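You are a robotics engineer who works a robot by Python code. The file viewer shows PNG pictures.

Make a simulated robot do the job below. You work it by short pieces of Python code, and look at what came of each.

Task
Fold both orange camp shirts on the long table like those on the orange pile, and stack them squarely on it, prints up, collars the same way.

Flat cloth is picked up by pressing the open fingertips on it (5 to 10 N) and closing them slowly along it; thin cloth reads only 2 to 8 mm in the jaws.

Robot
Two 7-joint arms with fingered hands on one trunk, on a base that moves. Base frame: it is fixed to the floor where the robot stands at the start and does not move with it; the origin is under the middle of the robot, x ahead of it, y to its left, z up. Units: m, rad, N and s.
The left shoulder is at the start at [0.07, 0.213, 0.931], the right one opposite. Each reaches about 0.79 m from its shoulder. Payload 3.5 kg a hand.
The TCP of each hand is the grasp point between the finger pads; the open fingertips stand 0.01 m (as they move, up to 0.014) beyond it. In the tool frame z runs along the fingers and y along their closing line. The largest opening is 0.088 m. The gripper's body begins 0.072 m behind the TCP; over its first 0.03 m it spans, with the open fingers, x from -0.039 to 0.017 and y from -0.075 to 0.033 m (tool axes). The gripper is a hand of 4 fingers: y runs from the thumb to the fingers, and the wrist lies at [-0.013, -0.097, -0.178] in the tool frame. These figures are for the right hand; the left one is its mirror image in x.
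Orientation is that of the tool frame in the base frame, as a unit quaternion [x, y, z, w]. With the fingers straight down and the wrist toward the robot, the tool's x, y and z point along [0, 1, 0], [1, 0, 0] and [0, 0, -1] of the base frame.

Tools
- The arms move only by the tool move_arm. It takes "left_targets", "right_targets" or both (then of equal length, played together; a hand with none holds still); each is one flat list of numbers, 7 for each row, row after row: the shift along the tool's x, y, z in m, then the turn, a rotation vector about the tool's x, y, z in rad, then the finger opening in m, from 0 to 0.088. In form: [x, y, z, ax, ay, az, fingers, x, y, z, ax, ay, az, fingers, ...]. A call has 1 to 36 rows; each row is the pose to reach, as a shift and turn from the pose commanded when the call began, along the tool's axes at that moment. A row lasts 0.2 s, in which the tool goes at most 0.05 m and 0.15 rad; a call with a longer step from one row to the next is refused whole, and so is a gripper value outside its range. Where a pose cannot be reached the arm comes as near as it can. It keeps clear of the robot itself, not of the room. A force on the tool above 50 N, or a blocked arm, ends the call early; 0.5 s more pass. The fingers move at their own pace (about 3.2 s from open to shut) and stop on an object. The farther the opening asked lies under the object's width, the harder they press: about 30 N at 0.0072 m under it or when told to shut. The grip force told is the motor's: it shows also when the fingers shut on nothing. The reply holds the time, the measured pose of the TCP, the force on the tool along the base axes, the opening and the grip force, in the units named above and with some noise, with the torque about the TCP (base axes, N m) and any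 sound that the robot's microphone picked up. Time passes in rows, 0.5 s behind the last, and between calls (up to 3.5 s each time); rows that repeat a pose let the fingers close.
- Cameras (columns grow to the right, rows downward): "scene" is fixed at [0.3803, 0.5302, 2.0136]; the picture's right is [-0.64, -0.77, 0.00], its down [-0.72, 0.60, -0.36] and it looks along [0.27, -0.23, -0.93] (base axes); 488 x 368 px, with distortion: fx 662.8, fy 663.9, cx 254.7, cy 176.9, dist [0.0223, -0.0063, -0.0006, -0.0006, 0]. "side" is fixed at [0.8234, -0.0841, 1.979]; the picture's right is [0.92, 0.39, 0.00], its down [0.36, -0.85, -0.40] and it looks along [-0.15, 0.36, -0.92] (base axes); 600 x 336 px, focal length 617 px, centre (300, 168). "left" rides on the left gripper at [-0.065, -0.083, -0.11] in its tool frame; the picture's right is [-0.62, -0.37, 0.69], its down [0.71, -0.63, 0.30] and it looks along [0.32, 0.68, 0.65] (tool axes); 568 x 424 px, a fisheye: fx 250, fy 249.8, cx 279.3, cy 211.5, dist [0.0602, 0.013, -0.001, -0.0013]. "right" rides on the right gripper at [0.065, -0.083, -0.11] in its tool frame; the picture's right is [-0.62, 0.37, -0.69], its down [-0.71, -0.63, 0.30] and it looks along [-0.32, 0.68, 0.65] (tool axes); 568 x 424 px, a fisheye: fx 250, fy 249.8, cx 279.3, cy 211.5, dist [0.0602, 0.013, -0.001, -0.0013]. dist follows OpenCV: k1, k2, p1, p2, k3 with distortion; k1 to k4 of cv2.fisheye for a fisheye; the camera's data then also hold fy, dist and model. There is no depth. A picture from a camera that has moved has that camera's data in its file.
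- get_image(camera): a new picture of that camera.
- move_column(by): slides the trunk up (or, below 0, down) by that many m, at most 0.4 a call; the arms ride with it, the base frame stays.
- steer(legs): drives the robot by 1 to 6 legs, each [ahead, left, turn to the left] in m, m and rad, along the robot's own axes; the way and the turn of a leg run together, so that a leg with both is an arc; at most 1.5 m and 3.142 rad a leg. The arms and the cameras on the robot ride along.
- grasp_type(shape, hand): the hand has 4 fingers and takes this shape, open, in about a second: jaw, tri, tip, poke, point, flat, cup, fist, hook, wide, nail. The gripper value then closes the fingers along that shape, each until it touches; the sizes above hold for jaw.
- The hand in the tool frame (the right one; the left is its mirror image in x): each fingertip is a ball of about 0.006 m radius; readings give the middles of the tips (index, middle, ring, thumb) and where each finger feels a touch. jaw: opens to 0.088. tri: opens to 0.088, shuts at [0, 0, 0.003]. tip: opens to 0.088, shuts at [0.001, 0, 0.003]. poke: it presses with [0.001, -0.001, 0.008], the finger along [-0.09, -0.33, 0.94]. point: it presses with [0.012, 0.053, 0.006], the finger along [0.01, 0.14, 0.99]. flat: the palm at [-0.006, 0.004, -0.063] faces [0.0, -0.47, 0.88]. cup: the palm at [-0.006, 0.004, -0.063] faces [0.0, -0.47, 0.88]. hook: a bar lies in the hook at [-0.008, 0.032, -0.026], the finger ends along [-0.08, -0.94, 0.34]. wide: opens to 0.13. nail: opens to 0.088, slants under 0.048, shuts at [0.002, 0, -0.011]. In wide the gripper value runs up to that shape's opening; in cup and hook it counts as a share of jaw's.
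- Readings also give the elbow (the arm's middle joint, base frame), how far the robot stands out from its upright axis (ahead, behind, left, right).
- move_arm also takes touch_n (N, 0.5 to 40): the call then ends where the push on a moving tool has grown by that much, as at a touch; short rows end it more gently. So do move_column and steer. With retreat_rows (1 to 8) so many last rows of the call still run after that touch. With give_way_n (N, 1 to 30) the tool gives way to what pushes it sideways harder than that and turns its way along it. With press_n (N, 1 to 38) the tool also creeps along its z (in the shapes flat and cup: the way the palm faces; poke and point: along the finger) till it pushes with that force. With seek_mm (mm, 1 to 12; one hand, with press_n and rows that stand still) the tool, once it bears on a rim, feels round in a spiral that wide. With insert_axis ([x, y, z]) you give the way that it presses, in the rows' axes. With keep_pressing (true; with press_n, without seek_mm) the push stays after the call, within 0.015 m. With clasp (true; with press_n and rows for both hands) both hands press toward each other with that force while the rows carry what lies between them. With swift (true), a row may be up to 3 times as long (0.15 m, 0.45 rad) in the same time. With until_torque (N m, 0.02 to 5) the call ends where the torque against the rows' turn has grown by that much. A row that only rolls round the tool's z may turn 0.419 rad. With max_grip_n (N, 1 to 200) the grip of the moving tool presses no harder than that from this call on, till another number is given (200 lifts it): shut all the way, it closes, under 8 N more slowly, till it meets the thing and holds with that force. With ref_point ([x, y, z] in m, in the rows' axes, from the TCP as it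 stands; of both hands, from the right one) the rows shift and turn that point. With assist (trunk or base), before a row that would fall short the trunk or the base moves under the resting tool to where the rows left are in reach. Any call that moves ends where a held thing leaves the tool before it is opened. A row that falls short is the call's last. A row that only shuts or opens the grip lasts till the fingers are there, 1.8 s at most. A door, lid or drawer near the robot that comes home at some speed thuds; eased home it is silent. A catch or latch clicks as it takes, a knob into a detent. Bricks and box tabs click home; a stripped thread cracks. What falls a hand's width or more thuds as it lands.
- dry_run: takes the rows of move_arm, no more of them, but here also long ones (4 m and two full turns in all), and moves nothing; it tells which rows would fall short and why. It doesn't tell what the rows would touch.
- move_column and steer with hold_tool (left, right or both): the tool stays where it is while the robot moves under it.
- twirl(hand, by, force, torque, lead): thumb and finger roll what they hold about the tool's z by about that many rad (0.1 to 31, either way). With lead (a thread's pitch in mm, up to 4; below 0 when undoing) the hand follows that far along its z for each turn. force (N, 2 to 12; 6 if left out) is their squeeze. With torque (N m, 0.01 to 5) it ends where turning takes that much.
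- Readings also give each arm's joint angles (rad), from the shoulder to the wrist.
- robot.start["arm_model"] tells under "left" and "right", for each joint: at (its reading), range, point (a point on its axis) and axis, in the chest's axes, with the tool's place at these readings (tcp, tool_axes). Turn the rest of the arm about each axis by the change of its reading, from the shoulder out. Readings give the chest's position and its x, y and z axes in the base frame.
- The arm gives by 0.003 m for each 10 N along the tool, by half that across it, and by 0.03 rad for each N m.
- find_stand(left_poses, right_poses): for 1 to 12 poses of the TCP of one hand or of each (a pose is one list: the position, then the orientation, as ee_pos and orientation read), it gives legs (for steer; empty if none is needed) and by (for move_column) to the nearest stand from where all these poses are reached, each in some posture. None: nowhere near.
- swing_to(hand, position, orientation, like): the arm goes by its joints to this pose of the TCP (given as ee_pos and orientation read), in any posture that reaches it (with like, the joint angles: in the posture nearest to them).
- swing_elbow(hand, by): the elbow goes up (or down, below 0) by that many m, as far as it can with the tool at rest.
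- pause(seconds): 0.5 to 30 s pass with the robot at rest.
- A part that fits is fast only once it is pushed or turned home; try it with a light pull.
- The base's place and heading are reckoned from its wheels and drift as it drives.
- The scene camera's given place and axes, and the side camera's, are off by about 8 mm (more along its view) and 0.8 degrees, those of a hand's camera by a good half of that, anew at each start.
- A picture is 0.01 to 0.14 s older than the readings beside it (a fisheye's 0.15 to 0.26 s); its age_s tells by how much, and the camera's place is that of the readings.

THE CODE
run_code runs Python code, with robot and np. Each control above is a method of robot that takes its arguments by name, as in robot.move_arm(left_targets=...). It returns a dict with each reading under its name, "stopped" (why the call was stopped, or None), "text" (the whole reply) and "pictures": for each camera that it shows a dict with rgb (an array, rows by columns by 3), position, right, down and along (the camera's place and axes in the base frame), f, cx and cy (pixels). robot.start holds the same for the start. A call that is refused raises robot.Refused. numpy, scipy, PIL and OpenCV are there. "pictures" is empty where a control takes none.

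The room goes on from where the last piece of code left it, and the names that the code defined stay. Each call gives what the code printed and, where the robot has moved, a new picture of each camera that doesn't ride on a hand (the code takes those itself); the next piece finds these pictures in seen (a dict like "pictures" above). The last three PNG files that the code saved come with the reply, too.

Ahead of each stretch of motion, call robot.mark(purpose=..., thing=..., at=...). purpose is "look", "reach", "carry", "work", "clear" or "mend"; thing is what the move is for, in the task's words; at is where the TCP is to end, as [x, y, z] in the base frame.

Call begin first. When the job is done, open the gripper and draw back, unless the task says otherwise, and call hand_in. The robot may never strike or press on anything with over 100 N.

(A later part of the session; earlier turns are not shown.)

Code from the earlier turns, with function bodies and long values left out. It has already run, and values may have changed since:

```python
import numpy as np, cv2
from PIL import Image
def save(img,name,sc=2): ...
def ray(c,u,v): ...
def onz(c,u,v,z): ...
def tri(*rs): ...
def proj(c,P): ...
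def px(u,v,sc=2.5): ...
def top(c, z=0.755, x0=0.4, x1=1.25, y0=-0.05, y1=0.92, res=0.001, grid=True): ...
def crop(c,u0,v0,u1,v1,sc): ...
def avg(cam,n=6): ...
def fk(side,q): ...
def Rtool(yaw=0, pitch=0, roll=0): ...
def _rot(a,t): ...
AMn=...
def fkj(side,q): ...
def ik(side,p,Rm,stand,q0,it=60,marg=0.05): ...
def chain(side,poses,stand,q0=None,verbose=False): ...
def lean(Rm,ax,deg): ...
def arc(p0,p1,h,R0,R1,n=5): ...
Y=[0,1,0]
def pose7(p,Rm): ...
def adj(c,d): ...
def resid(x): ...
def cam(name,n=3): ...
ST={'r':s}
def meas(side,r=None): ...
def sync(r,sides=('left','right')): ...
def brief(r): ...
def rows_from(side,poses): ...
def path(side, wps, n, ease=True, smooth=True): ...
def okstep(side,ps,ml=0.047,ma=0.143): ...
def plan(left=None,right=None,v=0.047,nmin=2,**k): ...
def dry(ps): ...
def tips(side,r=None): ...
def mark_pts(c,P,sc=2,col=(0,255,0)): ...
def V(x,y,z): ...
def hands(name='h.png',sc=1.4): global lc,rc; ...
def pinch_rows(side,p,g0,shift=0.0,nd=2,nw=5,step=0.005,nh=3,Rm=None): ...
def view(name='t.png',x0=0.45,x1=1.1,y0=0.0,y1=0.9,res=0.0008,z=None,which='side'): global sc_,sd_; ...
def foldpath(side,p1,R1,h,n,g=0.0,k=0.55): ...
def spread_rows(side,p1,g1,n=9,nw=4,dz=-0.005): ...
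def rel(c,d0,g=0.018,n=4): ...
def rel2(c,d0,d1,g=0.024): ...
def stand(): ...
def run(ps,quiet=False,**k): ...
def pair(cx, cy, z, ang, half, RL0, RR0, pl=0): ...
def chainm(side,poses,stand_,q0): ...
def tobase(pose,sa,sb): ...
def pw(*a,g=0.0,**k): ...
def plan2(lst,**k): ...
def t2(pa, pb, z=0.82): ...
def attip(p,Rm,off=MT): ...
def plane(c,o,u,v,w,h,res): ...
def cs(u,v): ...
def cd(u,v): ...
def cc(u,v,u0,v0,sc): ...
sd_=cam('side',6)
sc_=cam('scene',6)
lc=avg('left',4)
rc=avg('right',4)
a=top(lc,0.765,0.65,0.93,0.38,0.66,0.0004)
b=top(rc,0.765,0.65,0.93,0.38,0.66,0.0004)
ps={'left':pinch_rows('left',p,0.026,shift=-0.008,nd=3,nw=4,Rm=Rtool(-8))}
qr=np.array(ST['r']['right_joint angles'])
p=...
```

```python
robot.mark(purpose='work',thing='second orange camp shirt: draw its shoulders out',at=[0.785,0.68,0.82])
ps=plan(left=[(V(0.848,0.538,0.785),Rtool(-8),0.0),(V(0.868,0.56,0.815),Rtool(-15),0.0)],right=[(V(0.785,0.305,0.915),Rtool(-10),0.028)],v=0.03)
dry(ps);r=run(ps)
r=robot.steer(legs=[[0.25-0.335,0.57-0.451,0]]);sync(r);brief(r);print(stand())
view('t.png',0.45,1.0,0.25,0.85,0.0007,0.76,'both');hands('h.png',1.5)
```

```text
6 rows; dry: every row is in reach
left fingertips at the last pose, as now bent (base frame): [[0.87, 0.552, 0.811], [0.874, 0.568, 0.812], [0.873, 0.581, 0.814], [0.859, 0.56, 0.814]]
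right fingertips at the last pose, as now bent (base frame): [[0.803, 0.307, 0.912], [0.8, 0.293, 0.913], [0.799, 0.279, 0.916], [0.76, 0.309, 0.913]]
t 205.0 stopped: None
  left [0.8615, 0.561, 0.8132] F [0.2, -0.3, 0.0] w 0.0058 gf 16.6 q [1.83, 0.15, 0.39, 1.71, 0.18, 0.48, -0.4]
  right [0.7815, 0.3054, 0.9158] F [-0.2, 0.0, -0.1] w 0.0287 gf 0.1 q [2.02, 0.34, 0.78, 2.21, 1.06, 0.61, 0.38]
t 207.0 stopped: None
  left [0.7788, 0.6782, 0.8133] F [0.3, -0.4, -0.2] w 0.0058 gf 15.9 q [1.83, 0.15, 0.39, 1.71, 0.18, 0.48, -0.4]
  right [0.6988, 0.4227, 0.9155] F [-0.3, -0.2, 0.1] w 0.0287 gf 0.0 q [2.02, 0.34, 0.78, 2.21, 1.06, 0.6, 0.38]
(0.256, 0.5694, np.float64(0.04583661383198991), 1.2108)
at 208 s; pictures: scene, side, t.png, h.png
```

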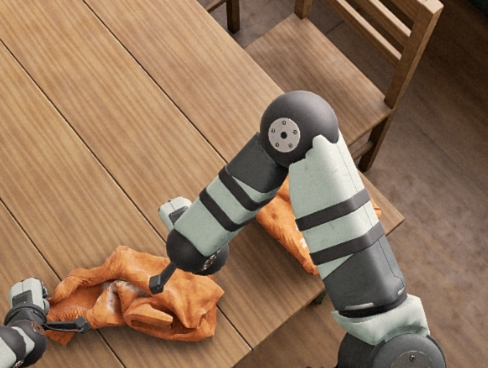

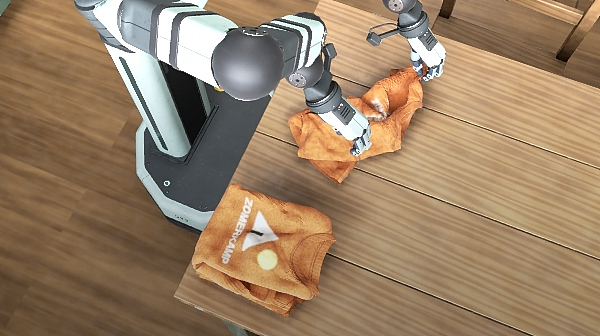

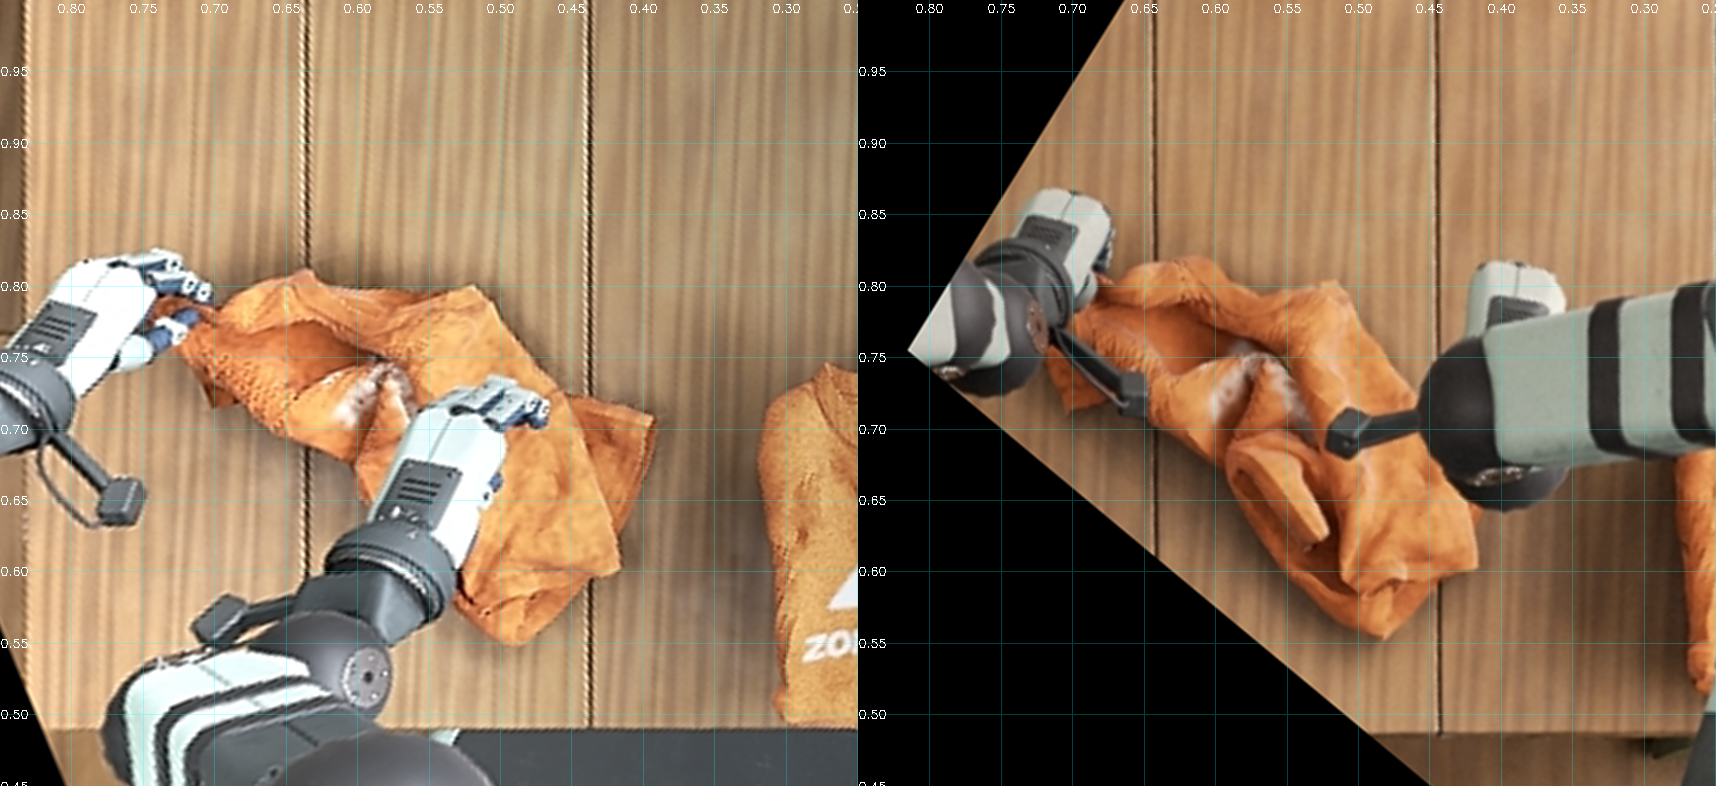

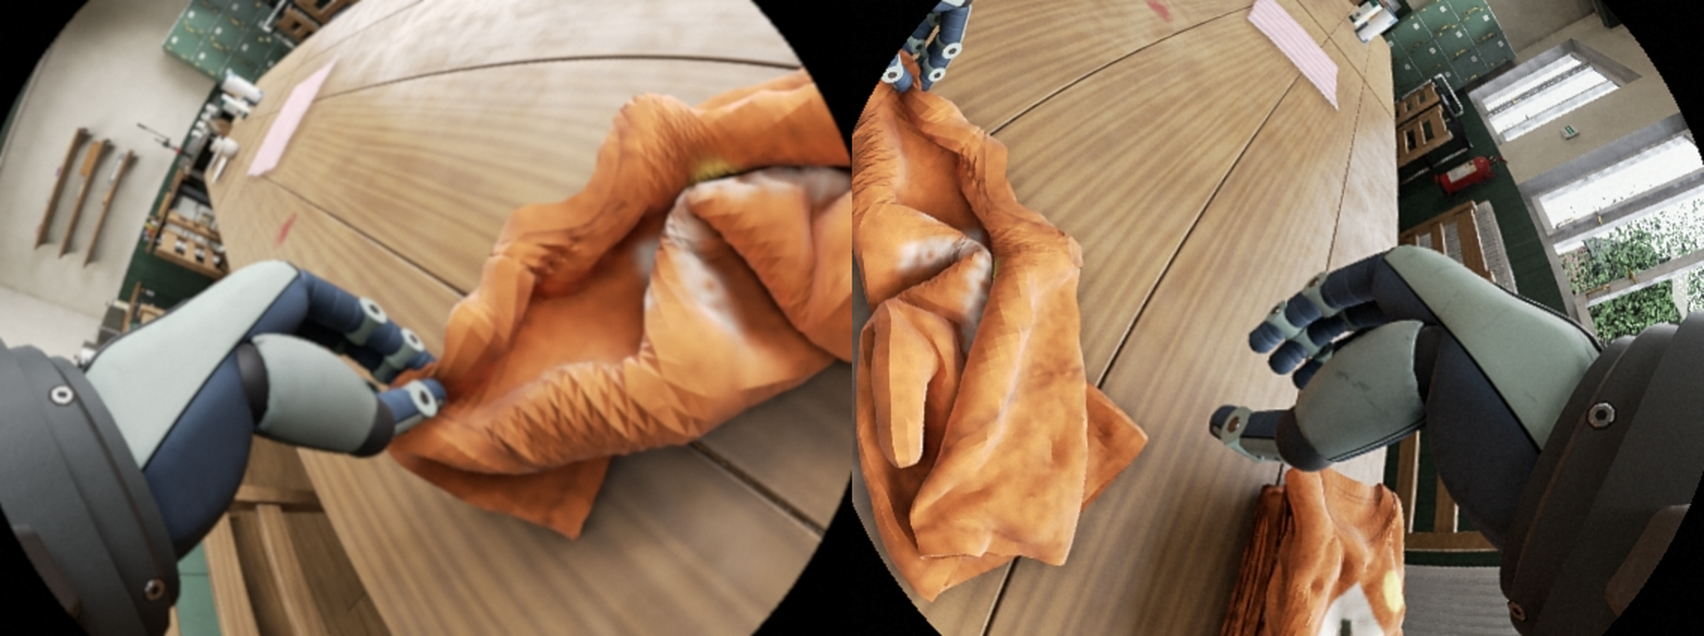

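```python
sd_=cam('side',6);sc_=cam('scene',6);lc=avg('left',4);rc=avg('right',4)
A=dict(x0=0.55,x1=0.86,y0=0.36,y1=0.64,res=0.0005)
save(np.vstack([np.hstack([top(sd_,0.765,**A),top(sc_,0.765,**A),top(rc,0.765,**A)])]),'t.png',1)
save(np.hstack([crop(rc,0,40,220,424,3)[0] if False else np.asarray(Image.fromarray(rc['rgb'][40:424,0:230]).resize((690,1152),Image.BICUBIC)),np.asarray(Image.fromarray(lc['rgb'][0:384,280:568]).resize((864,1152),Image.BICUBIC))]),'h.png',1)
```

```text
at 212 s; pictures: t.png, h.png
```

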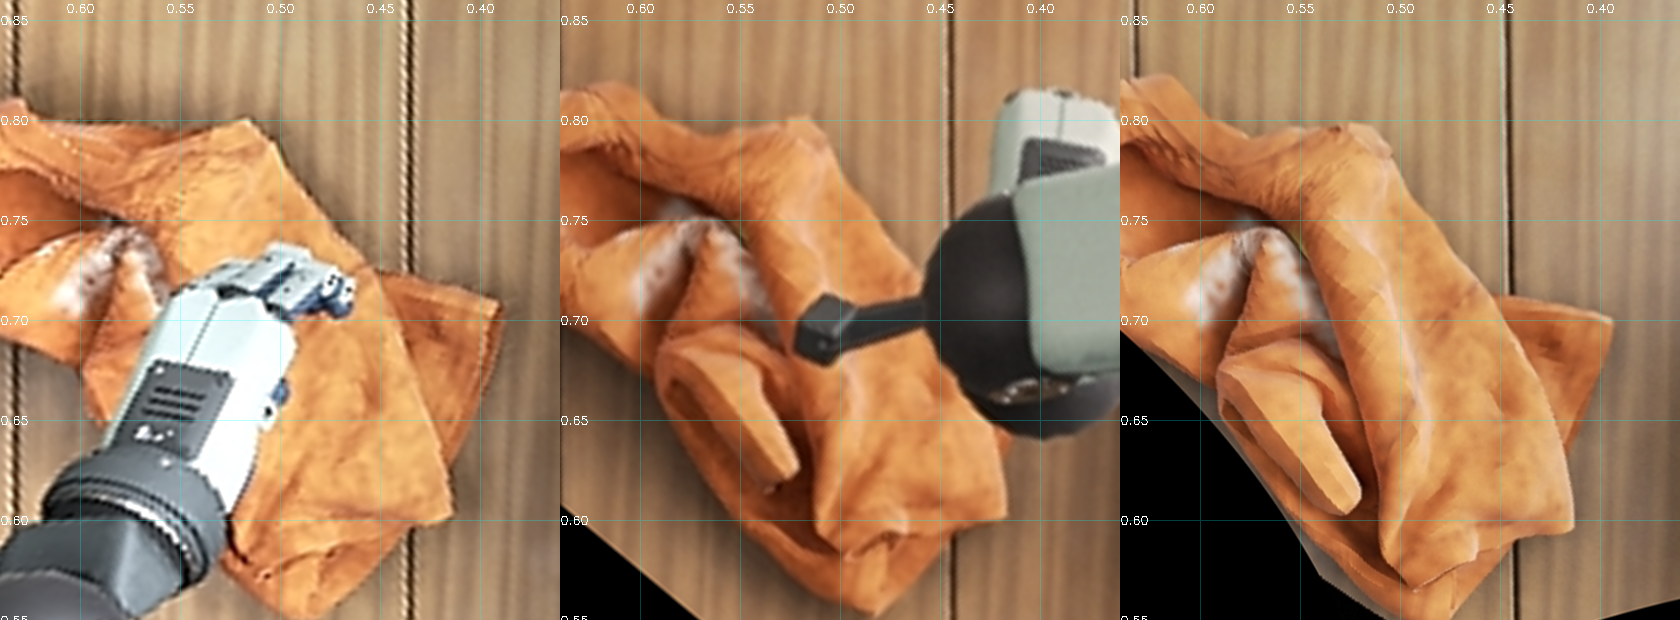

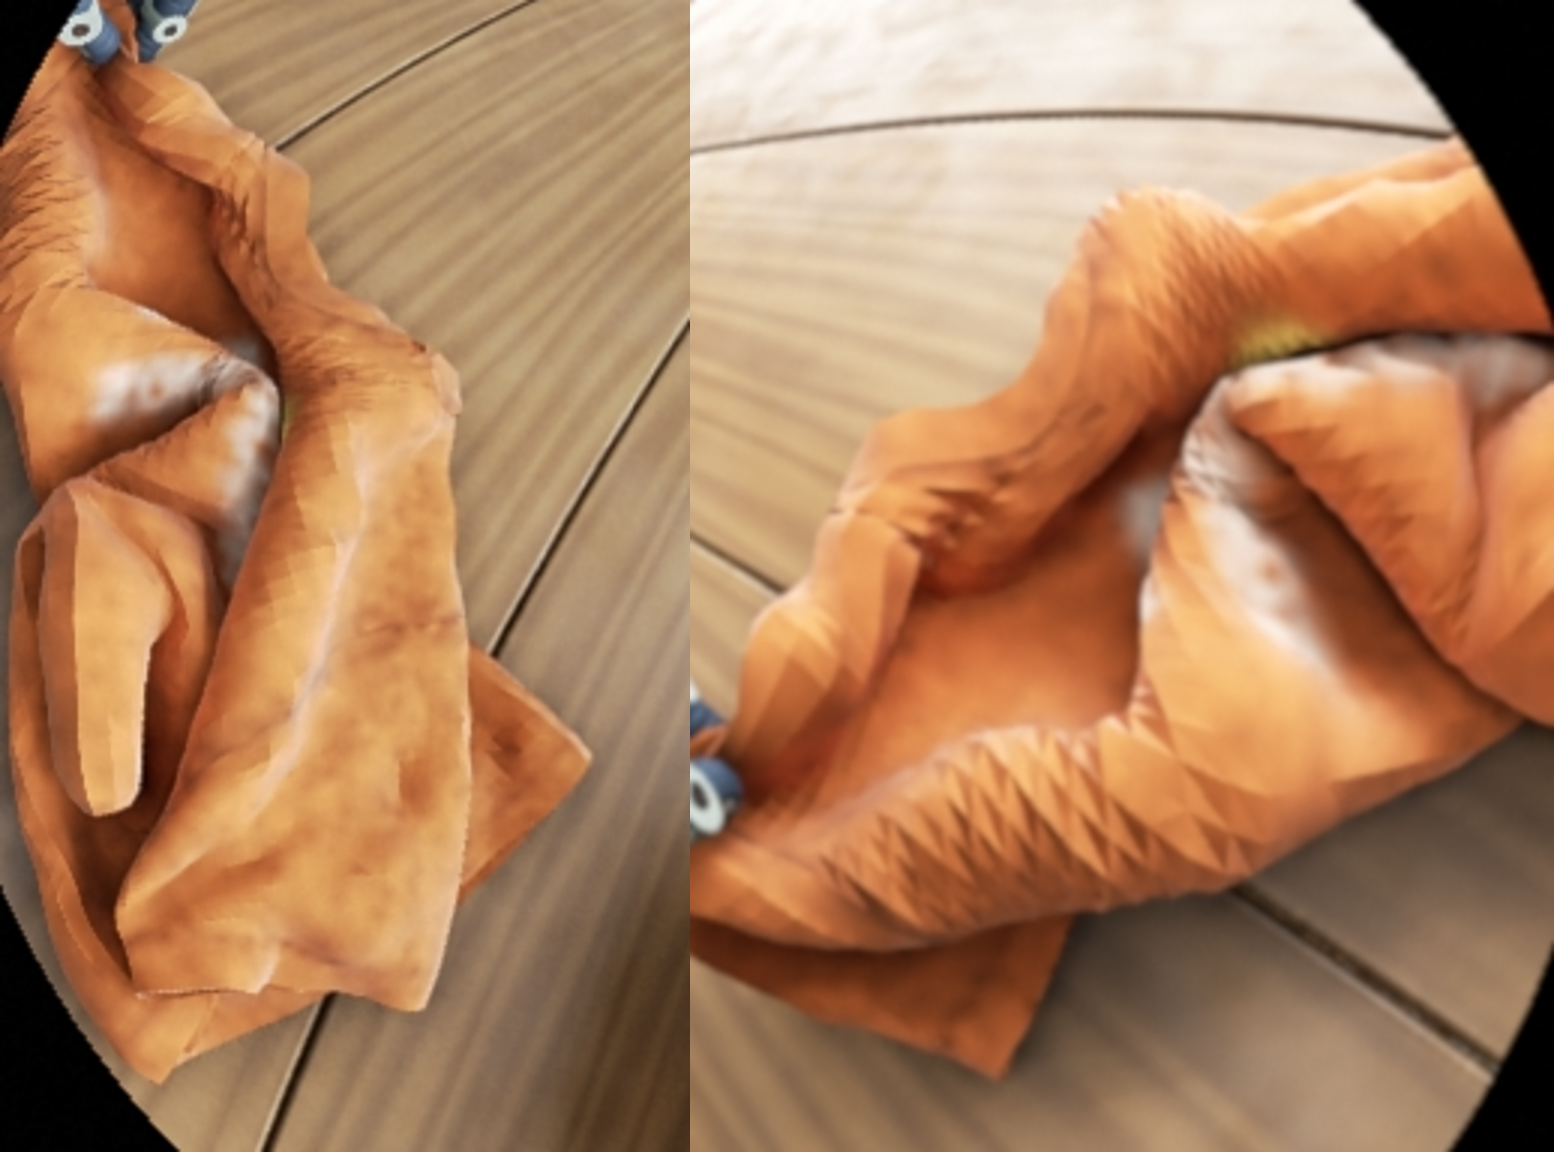

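```python
p=V(0.7365,0.4915,0.766);Rm=Rtool(-48)
robot.mark(purpose='reach',thing='right shoulder of the second orange camp shirt',at=p.tolist())
ps=plan(right=[(V(0.728,0.478,0.84),Rtool(-38),0.025),(p+[0,0,0.022],Rm,0.024)],v=0.035)
r=dry(ps)
if 'every row' in r['text']:
    r=run(ps)
    rc=avg('right',2);im=mark_pts(rc,[t_*[1,1,0]+[0,0,0.757] for t_ in tips('right')],2);save(im,'m.png',1)
```

```text
6 rows; dry: every row is in reach
right fingertips at the last pose, as now bent (base frame): [[0.75, 0.48, 0.786], [0.739, 0.47, 0.786], [0.73, 0.46, 0.789], [0.719, 0.507, 0.786]]
t 213.4 stopped: None
  left [0.7785, 0.6787, 0.8134] F [0.2, -0.4, -0.3] w 0.0058 gf 16.0 q [1.83, 0.15, 0.39, 1.72, 0.18, 0.48, -0.4]
  right [0.7318, 0.4921, 0.789] F [-0.2, 0.3, 0.1] w 0.0252 gf 0.0 q [1.57, -0.21, 0.73, 1.39, 1.27, 0.26, 0.97]
at 213 s; pictures: scene, side, m.png
```

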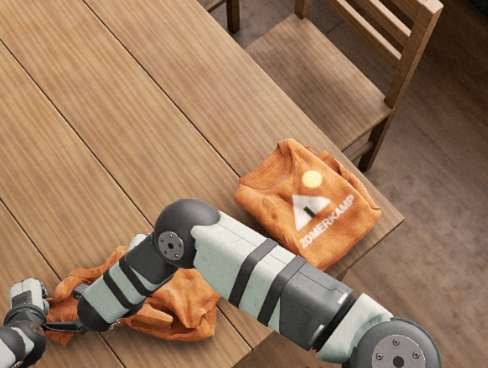

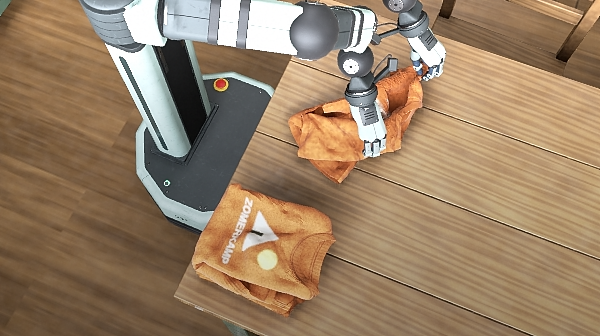

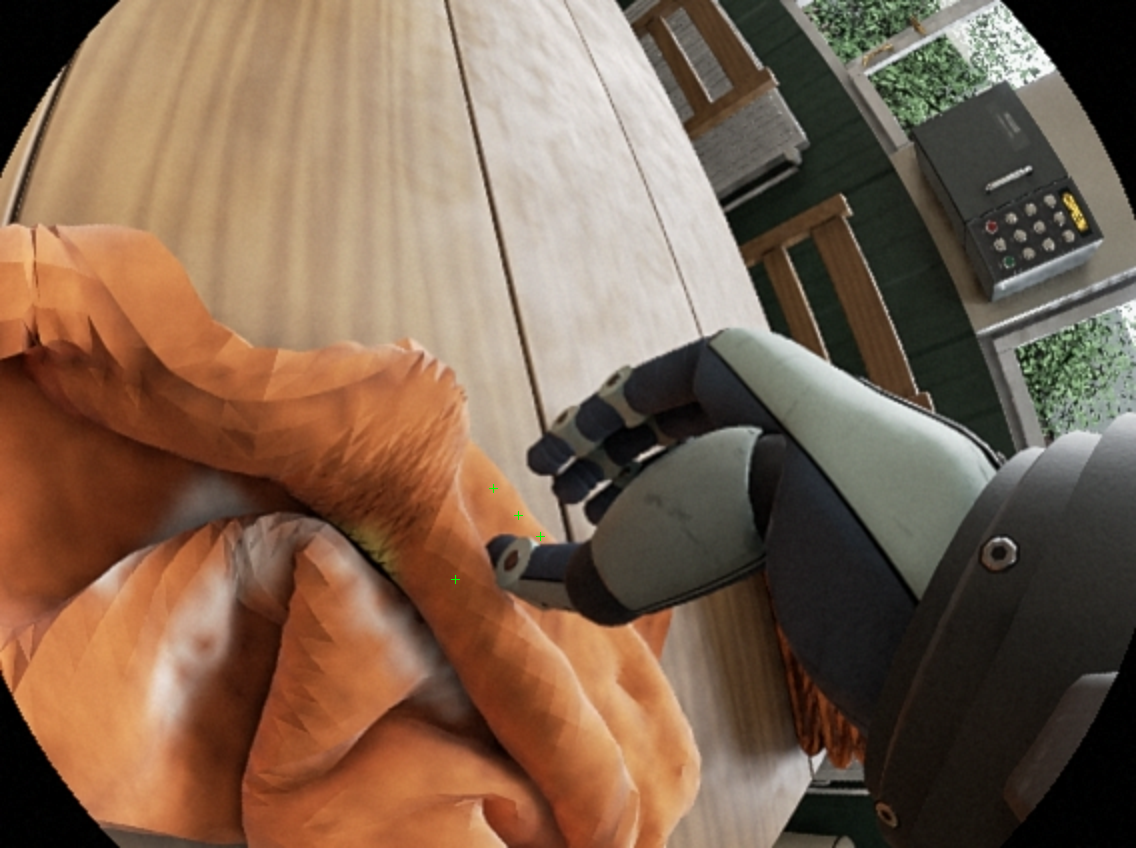

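```python
p=V(0.7405,0.4835,0.766)
ps={'right':pinch_rows('right',p,0.022,shift=-0.006,nd=2,nw=4,Rm=Rtool(-48))}
r=run(ps,press_n=7,max_grip_n=16)
print(tips('right'))
hands('h.png',1.5)
```

```text
t 217.2 stopped: None
  left [0.7783, 0.6786, 0.8134] F [0.4, -0.3, -0.3] w 0.0058 gf 16.0 q [1.83, 0.15, 0.39, 1.71, 0.18, 0.48, -0.4]
  right [0.7331, 0.4889, 0.757] F [-0.7, 0.6, 7.2] w 0.0034 gf 16.4 q [1.48, -0.23, 0.67, 1.28, 1.21, 0.28, 0.93]
[[0.74054112 0.48870477 0.75434451]
 [0.72938518 0.47882458 0.75542012]
 [0.71789372 0.47186285 0.75578158]
 [0.7291876  0.49116045 0.75646755]]
at 217 s; pictures: scene, side, h.png
```

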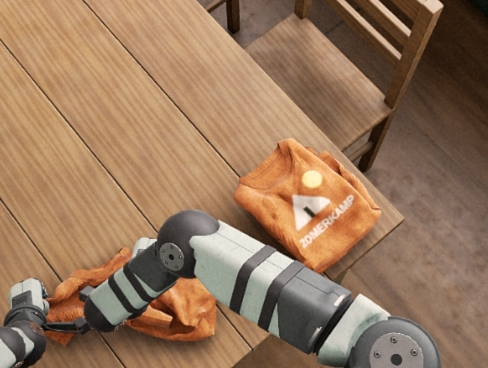

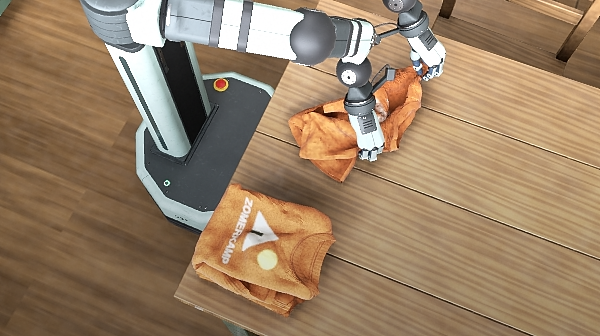

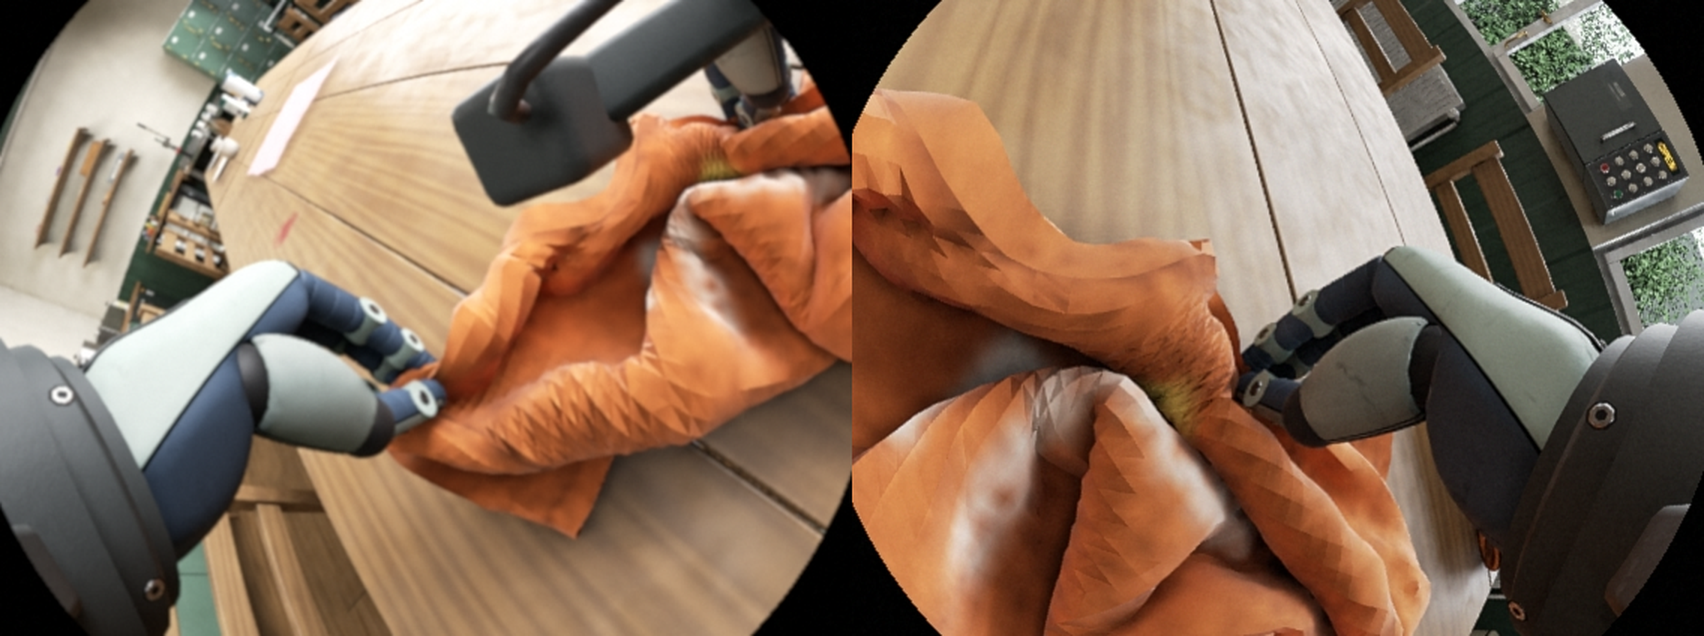

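```python
robot.mark(purpose='work',thing='second orange camp shirt: lift it by both shoulders to let it hang open',at=[0.8,0.7,1.25])
ps=plan(left=[(V(0.78,0.685,0.835),Rtool(-15),0.0),(V(0.785,0.70,0.90),Rtool(-18,8),0.0)],right=[(V(0.736,0.485,0.795),Rtool(-42),0.0),(V(0.765,0.463,0.90),Rtool(-12,8),0.0)],v=0.032)
r=dry(ps)
if 'every row' in r['text']:
    r=run(ps);hands('h.png',1.5)
```

```text
7 rows; dry: every row is in reach
left fingertips at the last pose, as now bent (base frame): [[0.79, 0.693, 0.898], [0.792, 0.705, 0.899], [0.792, 0.72, 0.901], [0.779, 0.7, 0.9]]
right fingertips at the last pose, as now bent (base frame): [[0.766, 0.466, 0.897], [0.763, 0.452, 0.898], [0.757, 0.439, 0.899], [0.756, 0.462, 0.898]]
t 219.0 stopped: None
  left [0.781, 0.7002, 0.8996] F [0.6, -1.1, -0.7] w 0.0058 gf 15.3 q [2.08, 0.28, 0.32, 1.96, 0.05, 0.56, -0.54]
  right [0.7599, 0.4625, 0.8992] F [-0.1, 0.8, -0.2] w 0.0026 gf 15.7 q [1.98, 0.04, 0.66, 1.95, 0.97, 0.62, 0.5]
at 219 s; pictures: scene, side, h.png
```

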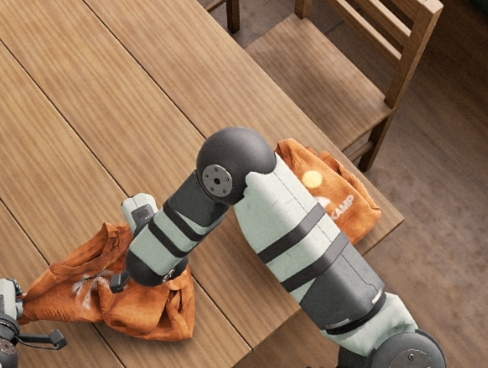

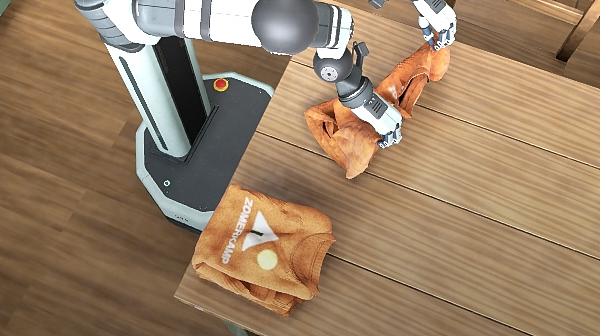

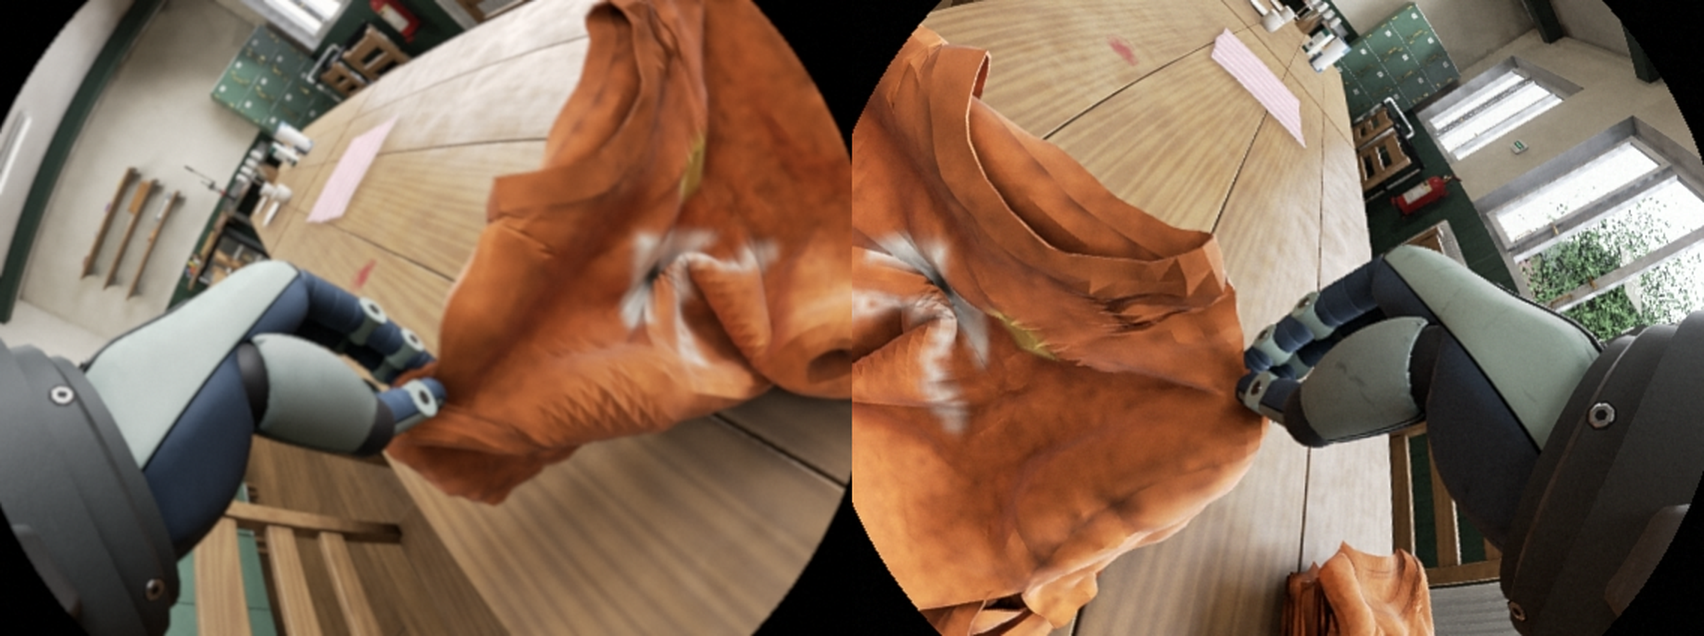

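```python
def two(x,z,pl,toe,cy=0.58,half=0.119,dz=0.004,g=0.0,toeR=None):
    toeR=toe if toeR is None else toeR
    return (V(x,cy+half,z-dz),lean(Rtool(-toe),Y,-pl),g),(V(x,cy-half,z+dz),lean(Rtool(toeR),Y,-pl),g)
up=[two(0.80,1.04,22,18,toeR=5),two(0.87,1.17,35,20,toeR=15),two(0.94,1.235,42,20)]
down=[two(0.97,1.17,42,22),two(0.90,1.04,40,25),two(0.76,0.90,35,28),two(0.62,0.805,28,32),two(0.545,0.772,22,35)]
ps=plan2(up);dry(ps)
ps2=plan2(up+down);r=dry(ps2)
for sd in('left','right'):
    e,q=chain(sd,[(a[0],a[1]) for a in ps2[sd][::3]+[ps2[sd][-1]]],stand(),np.array(ST['r'][sd+'_joint angles']),verbose=True)
```

```text
11 rows; dry: every row is in reach
left fingertips at the last pose, as now bent (base frame): [[0.944, 0.691, 1.234], [0.946, 0.704, 1.237], [0.944, 0.719, 1.239], [0.934, 0.698, 1.23]]
right fingertips at the last pose, as now bent (base frame): [[0.939, 0.465, 1.239], [0.941, 0.453, 1.242], [0.942, 0.439, 1.244], [0.932, 0.458, 1.237]]
33 rows; dry: every row is in reach
left fingertips at the last pose, as now bent (base frame): [[0.548, 0.69, 0.767], [0.554, 0.701, 0.77], [0.556, 0.715, 0.774], [0.539, 0.699, 0.767]]
right fingertips at the last pose, as now bent (base frame): [[0.543, 0.466, 0.773], [0.55, 0.455, 0.776], [0.554, 0.441, 0.779], [0.539, 0.457, 0.774]]
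left [0.781 0.7   0.921] 0.0 [ 2.13  0.29  0.33  2.    0.06  0.58 -0.54] elbow [0.58 0.86 1.34]
left [0.789 0.699 0.992] 0.0001 [ 2.32  0.3   0.35  2.12  0.13  0.64 -0.5 ] elbow [0.55 0.86 1.39]
left [0.808 0.699 1.075] 0.0001 [ 2.52  0.31  0.37  2.15  0.19  0.63 -0.49] elbow [0.51 0.86 1.43]
left [0.863 0.699 1.162] 0.0003 [ 2.6   0.32  0.39  1.98  0.15  0.51 -0.57] elbow [0.49 0.86 1.44]
left [0.941 0.699 1.229] 0.0 [ 2.52  0.27  0.41  1.64  0.09  0.38 -0.64] elbow [0.51 0.85 1.43]
left [0.952 0.699 1.118] 0.0 [ 2.27  0.25  0.34  1.61 -0.1   0.55 -0.78] elbow [0.56 0.85 1.38]
left [0.883 0.699 1.019] 0.0 [ 2.16  0.26  0.23  1.85 -0.35  0.83 -0.98] elbow [0.58 0.85 1.35]
left [0.804 0.699 0.937] 0.0002 [ 1.96  0.16  0.03  2.   -0.85  1.06 -1.31] elbow [0.6  0.83 1.3 ]
left [0.724 0.699 0.871] 0.0002 [ 1.56  0.38  0.17  2.05 -1.42  1.01 -2.16] elbow [0.6  0.89 1.18]
left [0.648 0.699 0.819] 0.0001 [ 1.11  0.67  0.55  2.11 -1.42  0.78 -2.64] elbow [0.53 0.95 1.08]
left [0.58  0.699 0.784] 0.0002 [ 0.83  0.75  0.68  2.13 -1.42  0.66 -2.82] elbow [0.48 0.97 1.04]
left [0.541 0.699 0.768] 0.0001 [ 0.71  0.77  0.71  2.14 -1.42  0.61 -2.88] elbow [0.45 0.97 1.03]
right [0.764 0.463 0.92 ] 0.0 [2.03 0.06 0.67 1.99 0.95 0.63 0.46] elbow [0.6  0.36 1.32]
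right [0.78  0.461 0.991] 0.0 [2.22 0.16 0.67 2.1  0.86 0.68 0.26] elbow [0.57 0.33 1.37]
right [0.807 0.461 1.074] 0.0 [ 2.4   0.3   0.67  2.12  0.68  0.67 -0.08] elbow [0.54 0.29 1.41]
right [0.858 0.461 1.163] 0.0 [ 2.5   0.38  0.66  1.98  0.49  0.57 -0.44] elbow [0.51 0.26 1.42]
right [0.937 0.461 1.239] 0.0 [ 2.45  0.36  0.65  1.63  0.28  0.4  -0.74] elbow [0.52 0.27 1.41]
right [0.955 0.461 1.131] 0.0 [ 2.22  0.33  0.56  1.59  0.06  0.54 -0.88] elbow [0.56 0.27 1.36]
right [0.886 0.461 1.03 ] 0.0 [ 2.12  0.36  0.44  1.85 -0.18  0.82 -1.04] elbow [0.58 0.26 1.34]
right [0.807 0.461 0.948] 0.0002 [ 1.97  0.27  0.22  2.02 -0.64  1.05 -1.32] elbow [0.6  0.28 1.3 ]
right [0.726 0.461 0.88 ] 0.0002 [ 1.58  0.31  0.19  2.07 -1.42  1.09 -2.15] elbow [0.61 0.27 1.19]
right [0.649 0.461 0.828] 0.0001 [ 1.05  0.65  0.66  2.13 -1.42  0.82 -2.74] elbow [0.53 0.19 1.07]
right [0.58  0.461 0.792] 0.0002 [ 0.75  0.72  0.8   2.16 -1.42  0.7  -2.93] elbow [0.47 0.18 1.03]
right [0.541 0.461 0.776] 0.004 [ 0.67  0.73  0.78  2.16 -1.42  0.65 -2.95] elbow [0.45 0.17 1.02]
at 220 s; pictures: scene, side
```

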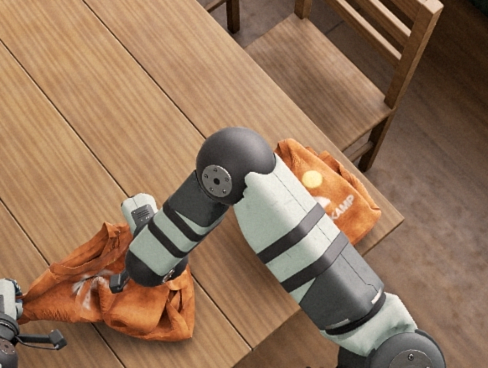

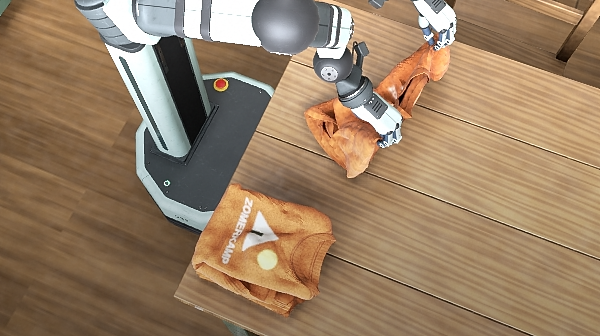

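```python
robot.mark(purpose='work',thing='second orange camp shirt: lift it by both shoulders to let it hang open',at=[0.94,0.70,1.235])
ps=plan2(up,v=0.04);r=run(ps);hands('h.png',1.5)
sd_=cam('side',4);sc_=cam('scene',4)
save(np.hstack([cv2.resize(sd_['rgb'],None,fx=1.6,fy=1.6,interpolation=cv2.INTER_CUBIC)[:537],cv2.resize(sc_['rgb'],None,fx=1.6,fy=1.6,interpolation=cv2.INTER_CUBIC)[:537]]),'t.png',1)
```

```text
t 222.7 stopped: None
  left [0.936, 0.6985, 1.2314] F [0.4, -0.2, -2.0] w 0.0056 gf 16.2 q [2.55, 0.27, 0.41, 1.66, 0.1, 0.39, -0.63]
  right [0.9342, 0.4606, 1.2386] F [0.0, 1.2, -0.4] w 0.0014 gf 16.0 q [2.49, 0.35, 0.62, 1.65, 0.26, 0.4, -0.71]
at 223 s; pictures: scene, side, h.png, t.png
```

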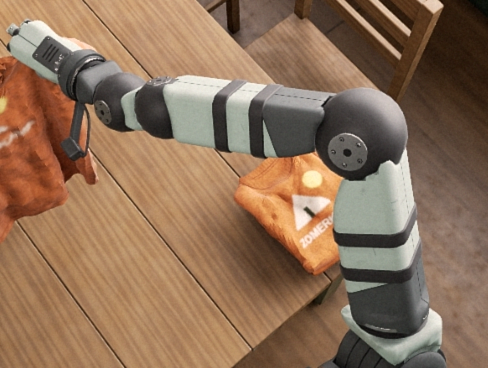

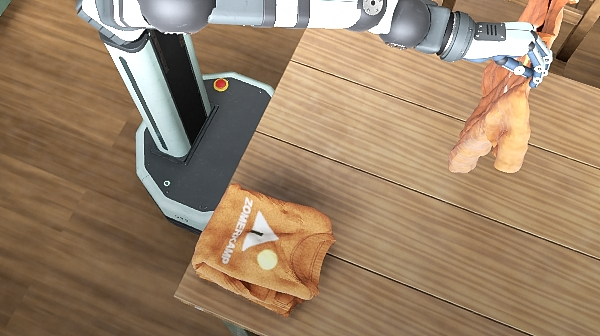

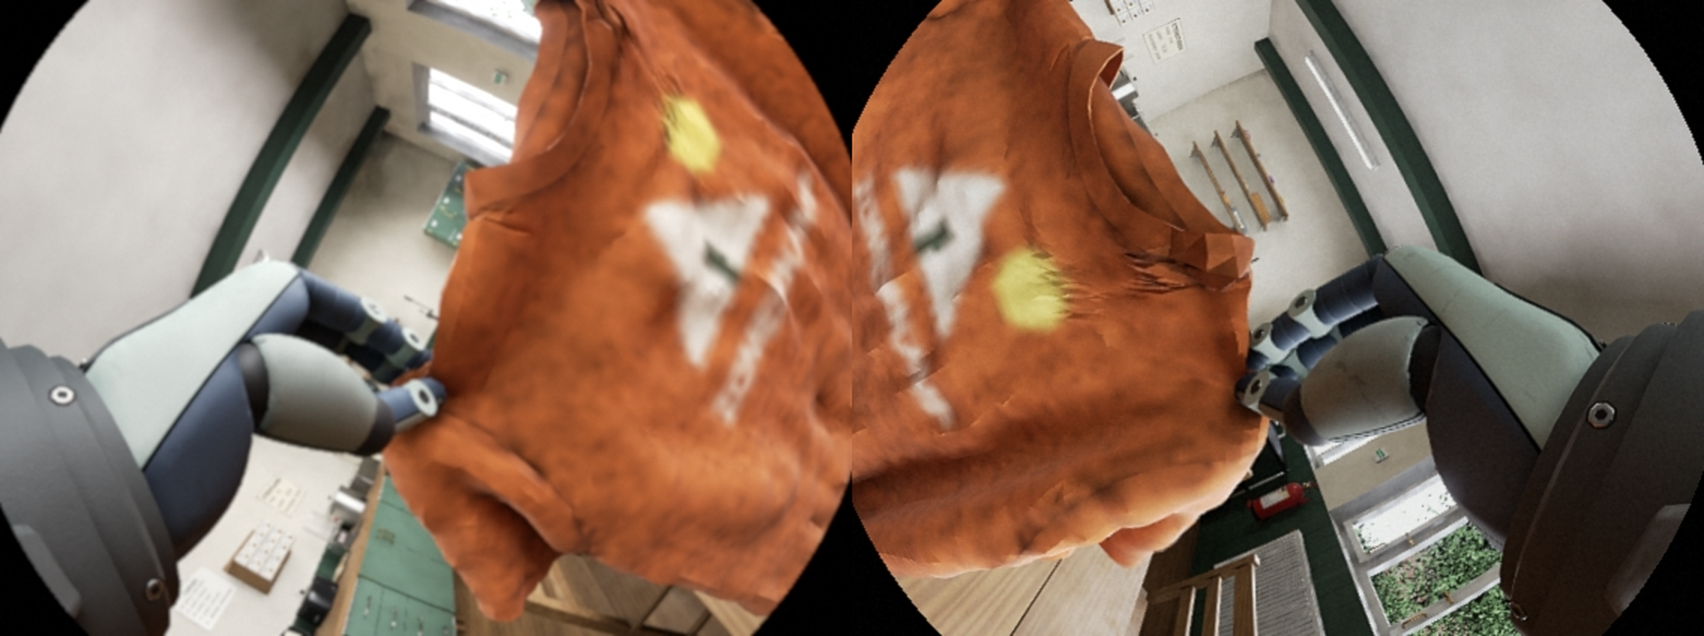

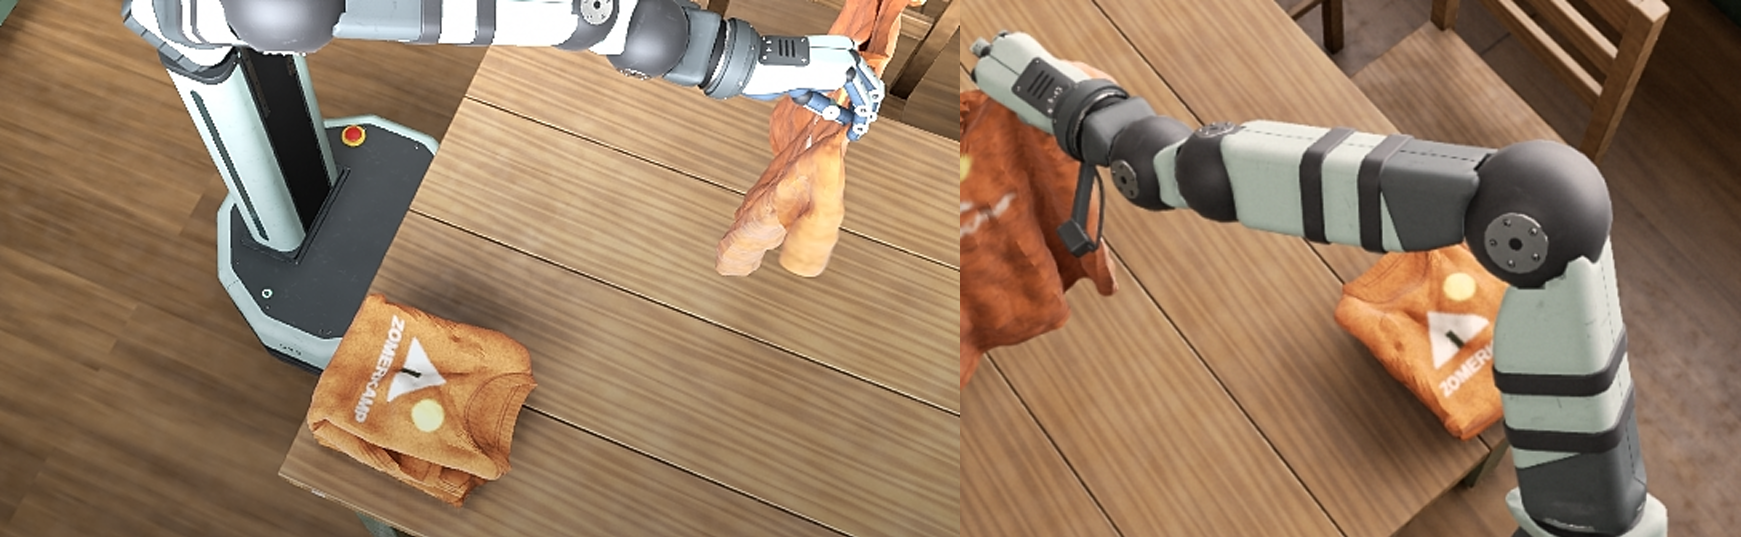

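```python
down=[two(0.995,1.215,44,20),two(0.985,1.16,44,22),two(0.885,1.05,40,25),two(0.745,0.915,35,28),two(0.615,0.815,28,32),two(0.553,0.785,24,35,dz=0.0)]
ps=plan2(down,v=0.036);r=dry(ps)
if 'every row' in r['text']:
    robot.mark(purpose='work',thing='second orange camp shirt: lay it flat, print down',at=[0.553,0.70,0.785])
    r=run(ps);hands('h.png',1.5);view('t.png',0.45,1.1,0.2,0.88,0.0008,0.755,'both')
```

```text
24 rows; dry: every row is in reach
left fingertips at the last pose, as now bent (base frame): [[0.557, 0.689, 0.784], [0.562, 0.701, 0.788], [0.564, 0.715, 0.792], [0.548, 0.699, 0.785]]
right fingertips at the last pose, as now bent (base frame): [[0.552, 0.467, 0.781], [0.56, 0.455, 0.786], [0.563, 0.441, 0.788], [0.549, 0.457, 0.782]]
t 230.8 stopped: None
  left [0.5496, 0.6993, 0.7851] F [0.7, -0.2, -1.0] w 0.0056 gf 16.2 q [0.68, 0.82, 0.79, 2.2, -1.39, 0.58, -2.96]
  right [0.5498, 0.4601, 0.7835] F [0.0, 1.1, -0.1] w 0.0009 gf 16.4 q [0.67, 0.72, 0.79, 2.17, -1.47, 0.64, -3.02]
at 231 s; pictures: scene, side, h.png, t.png
```

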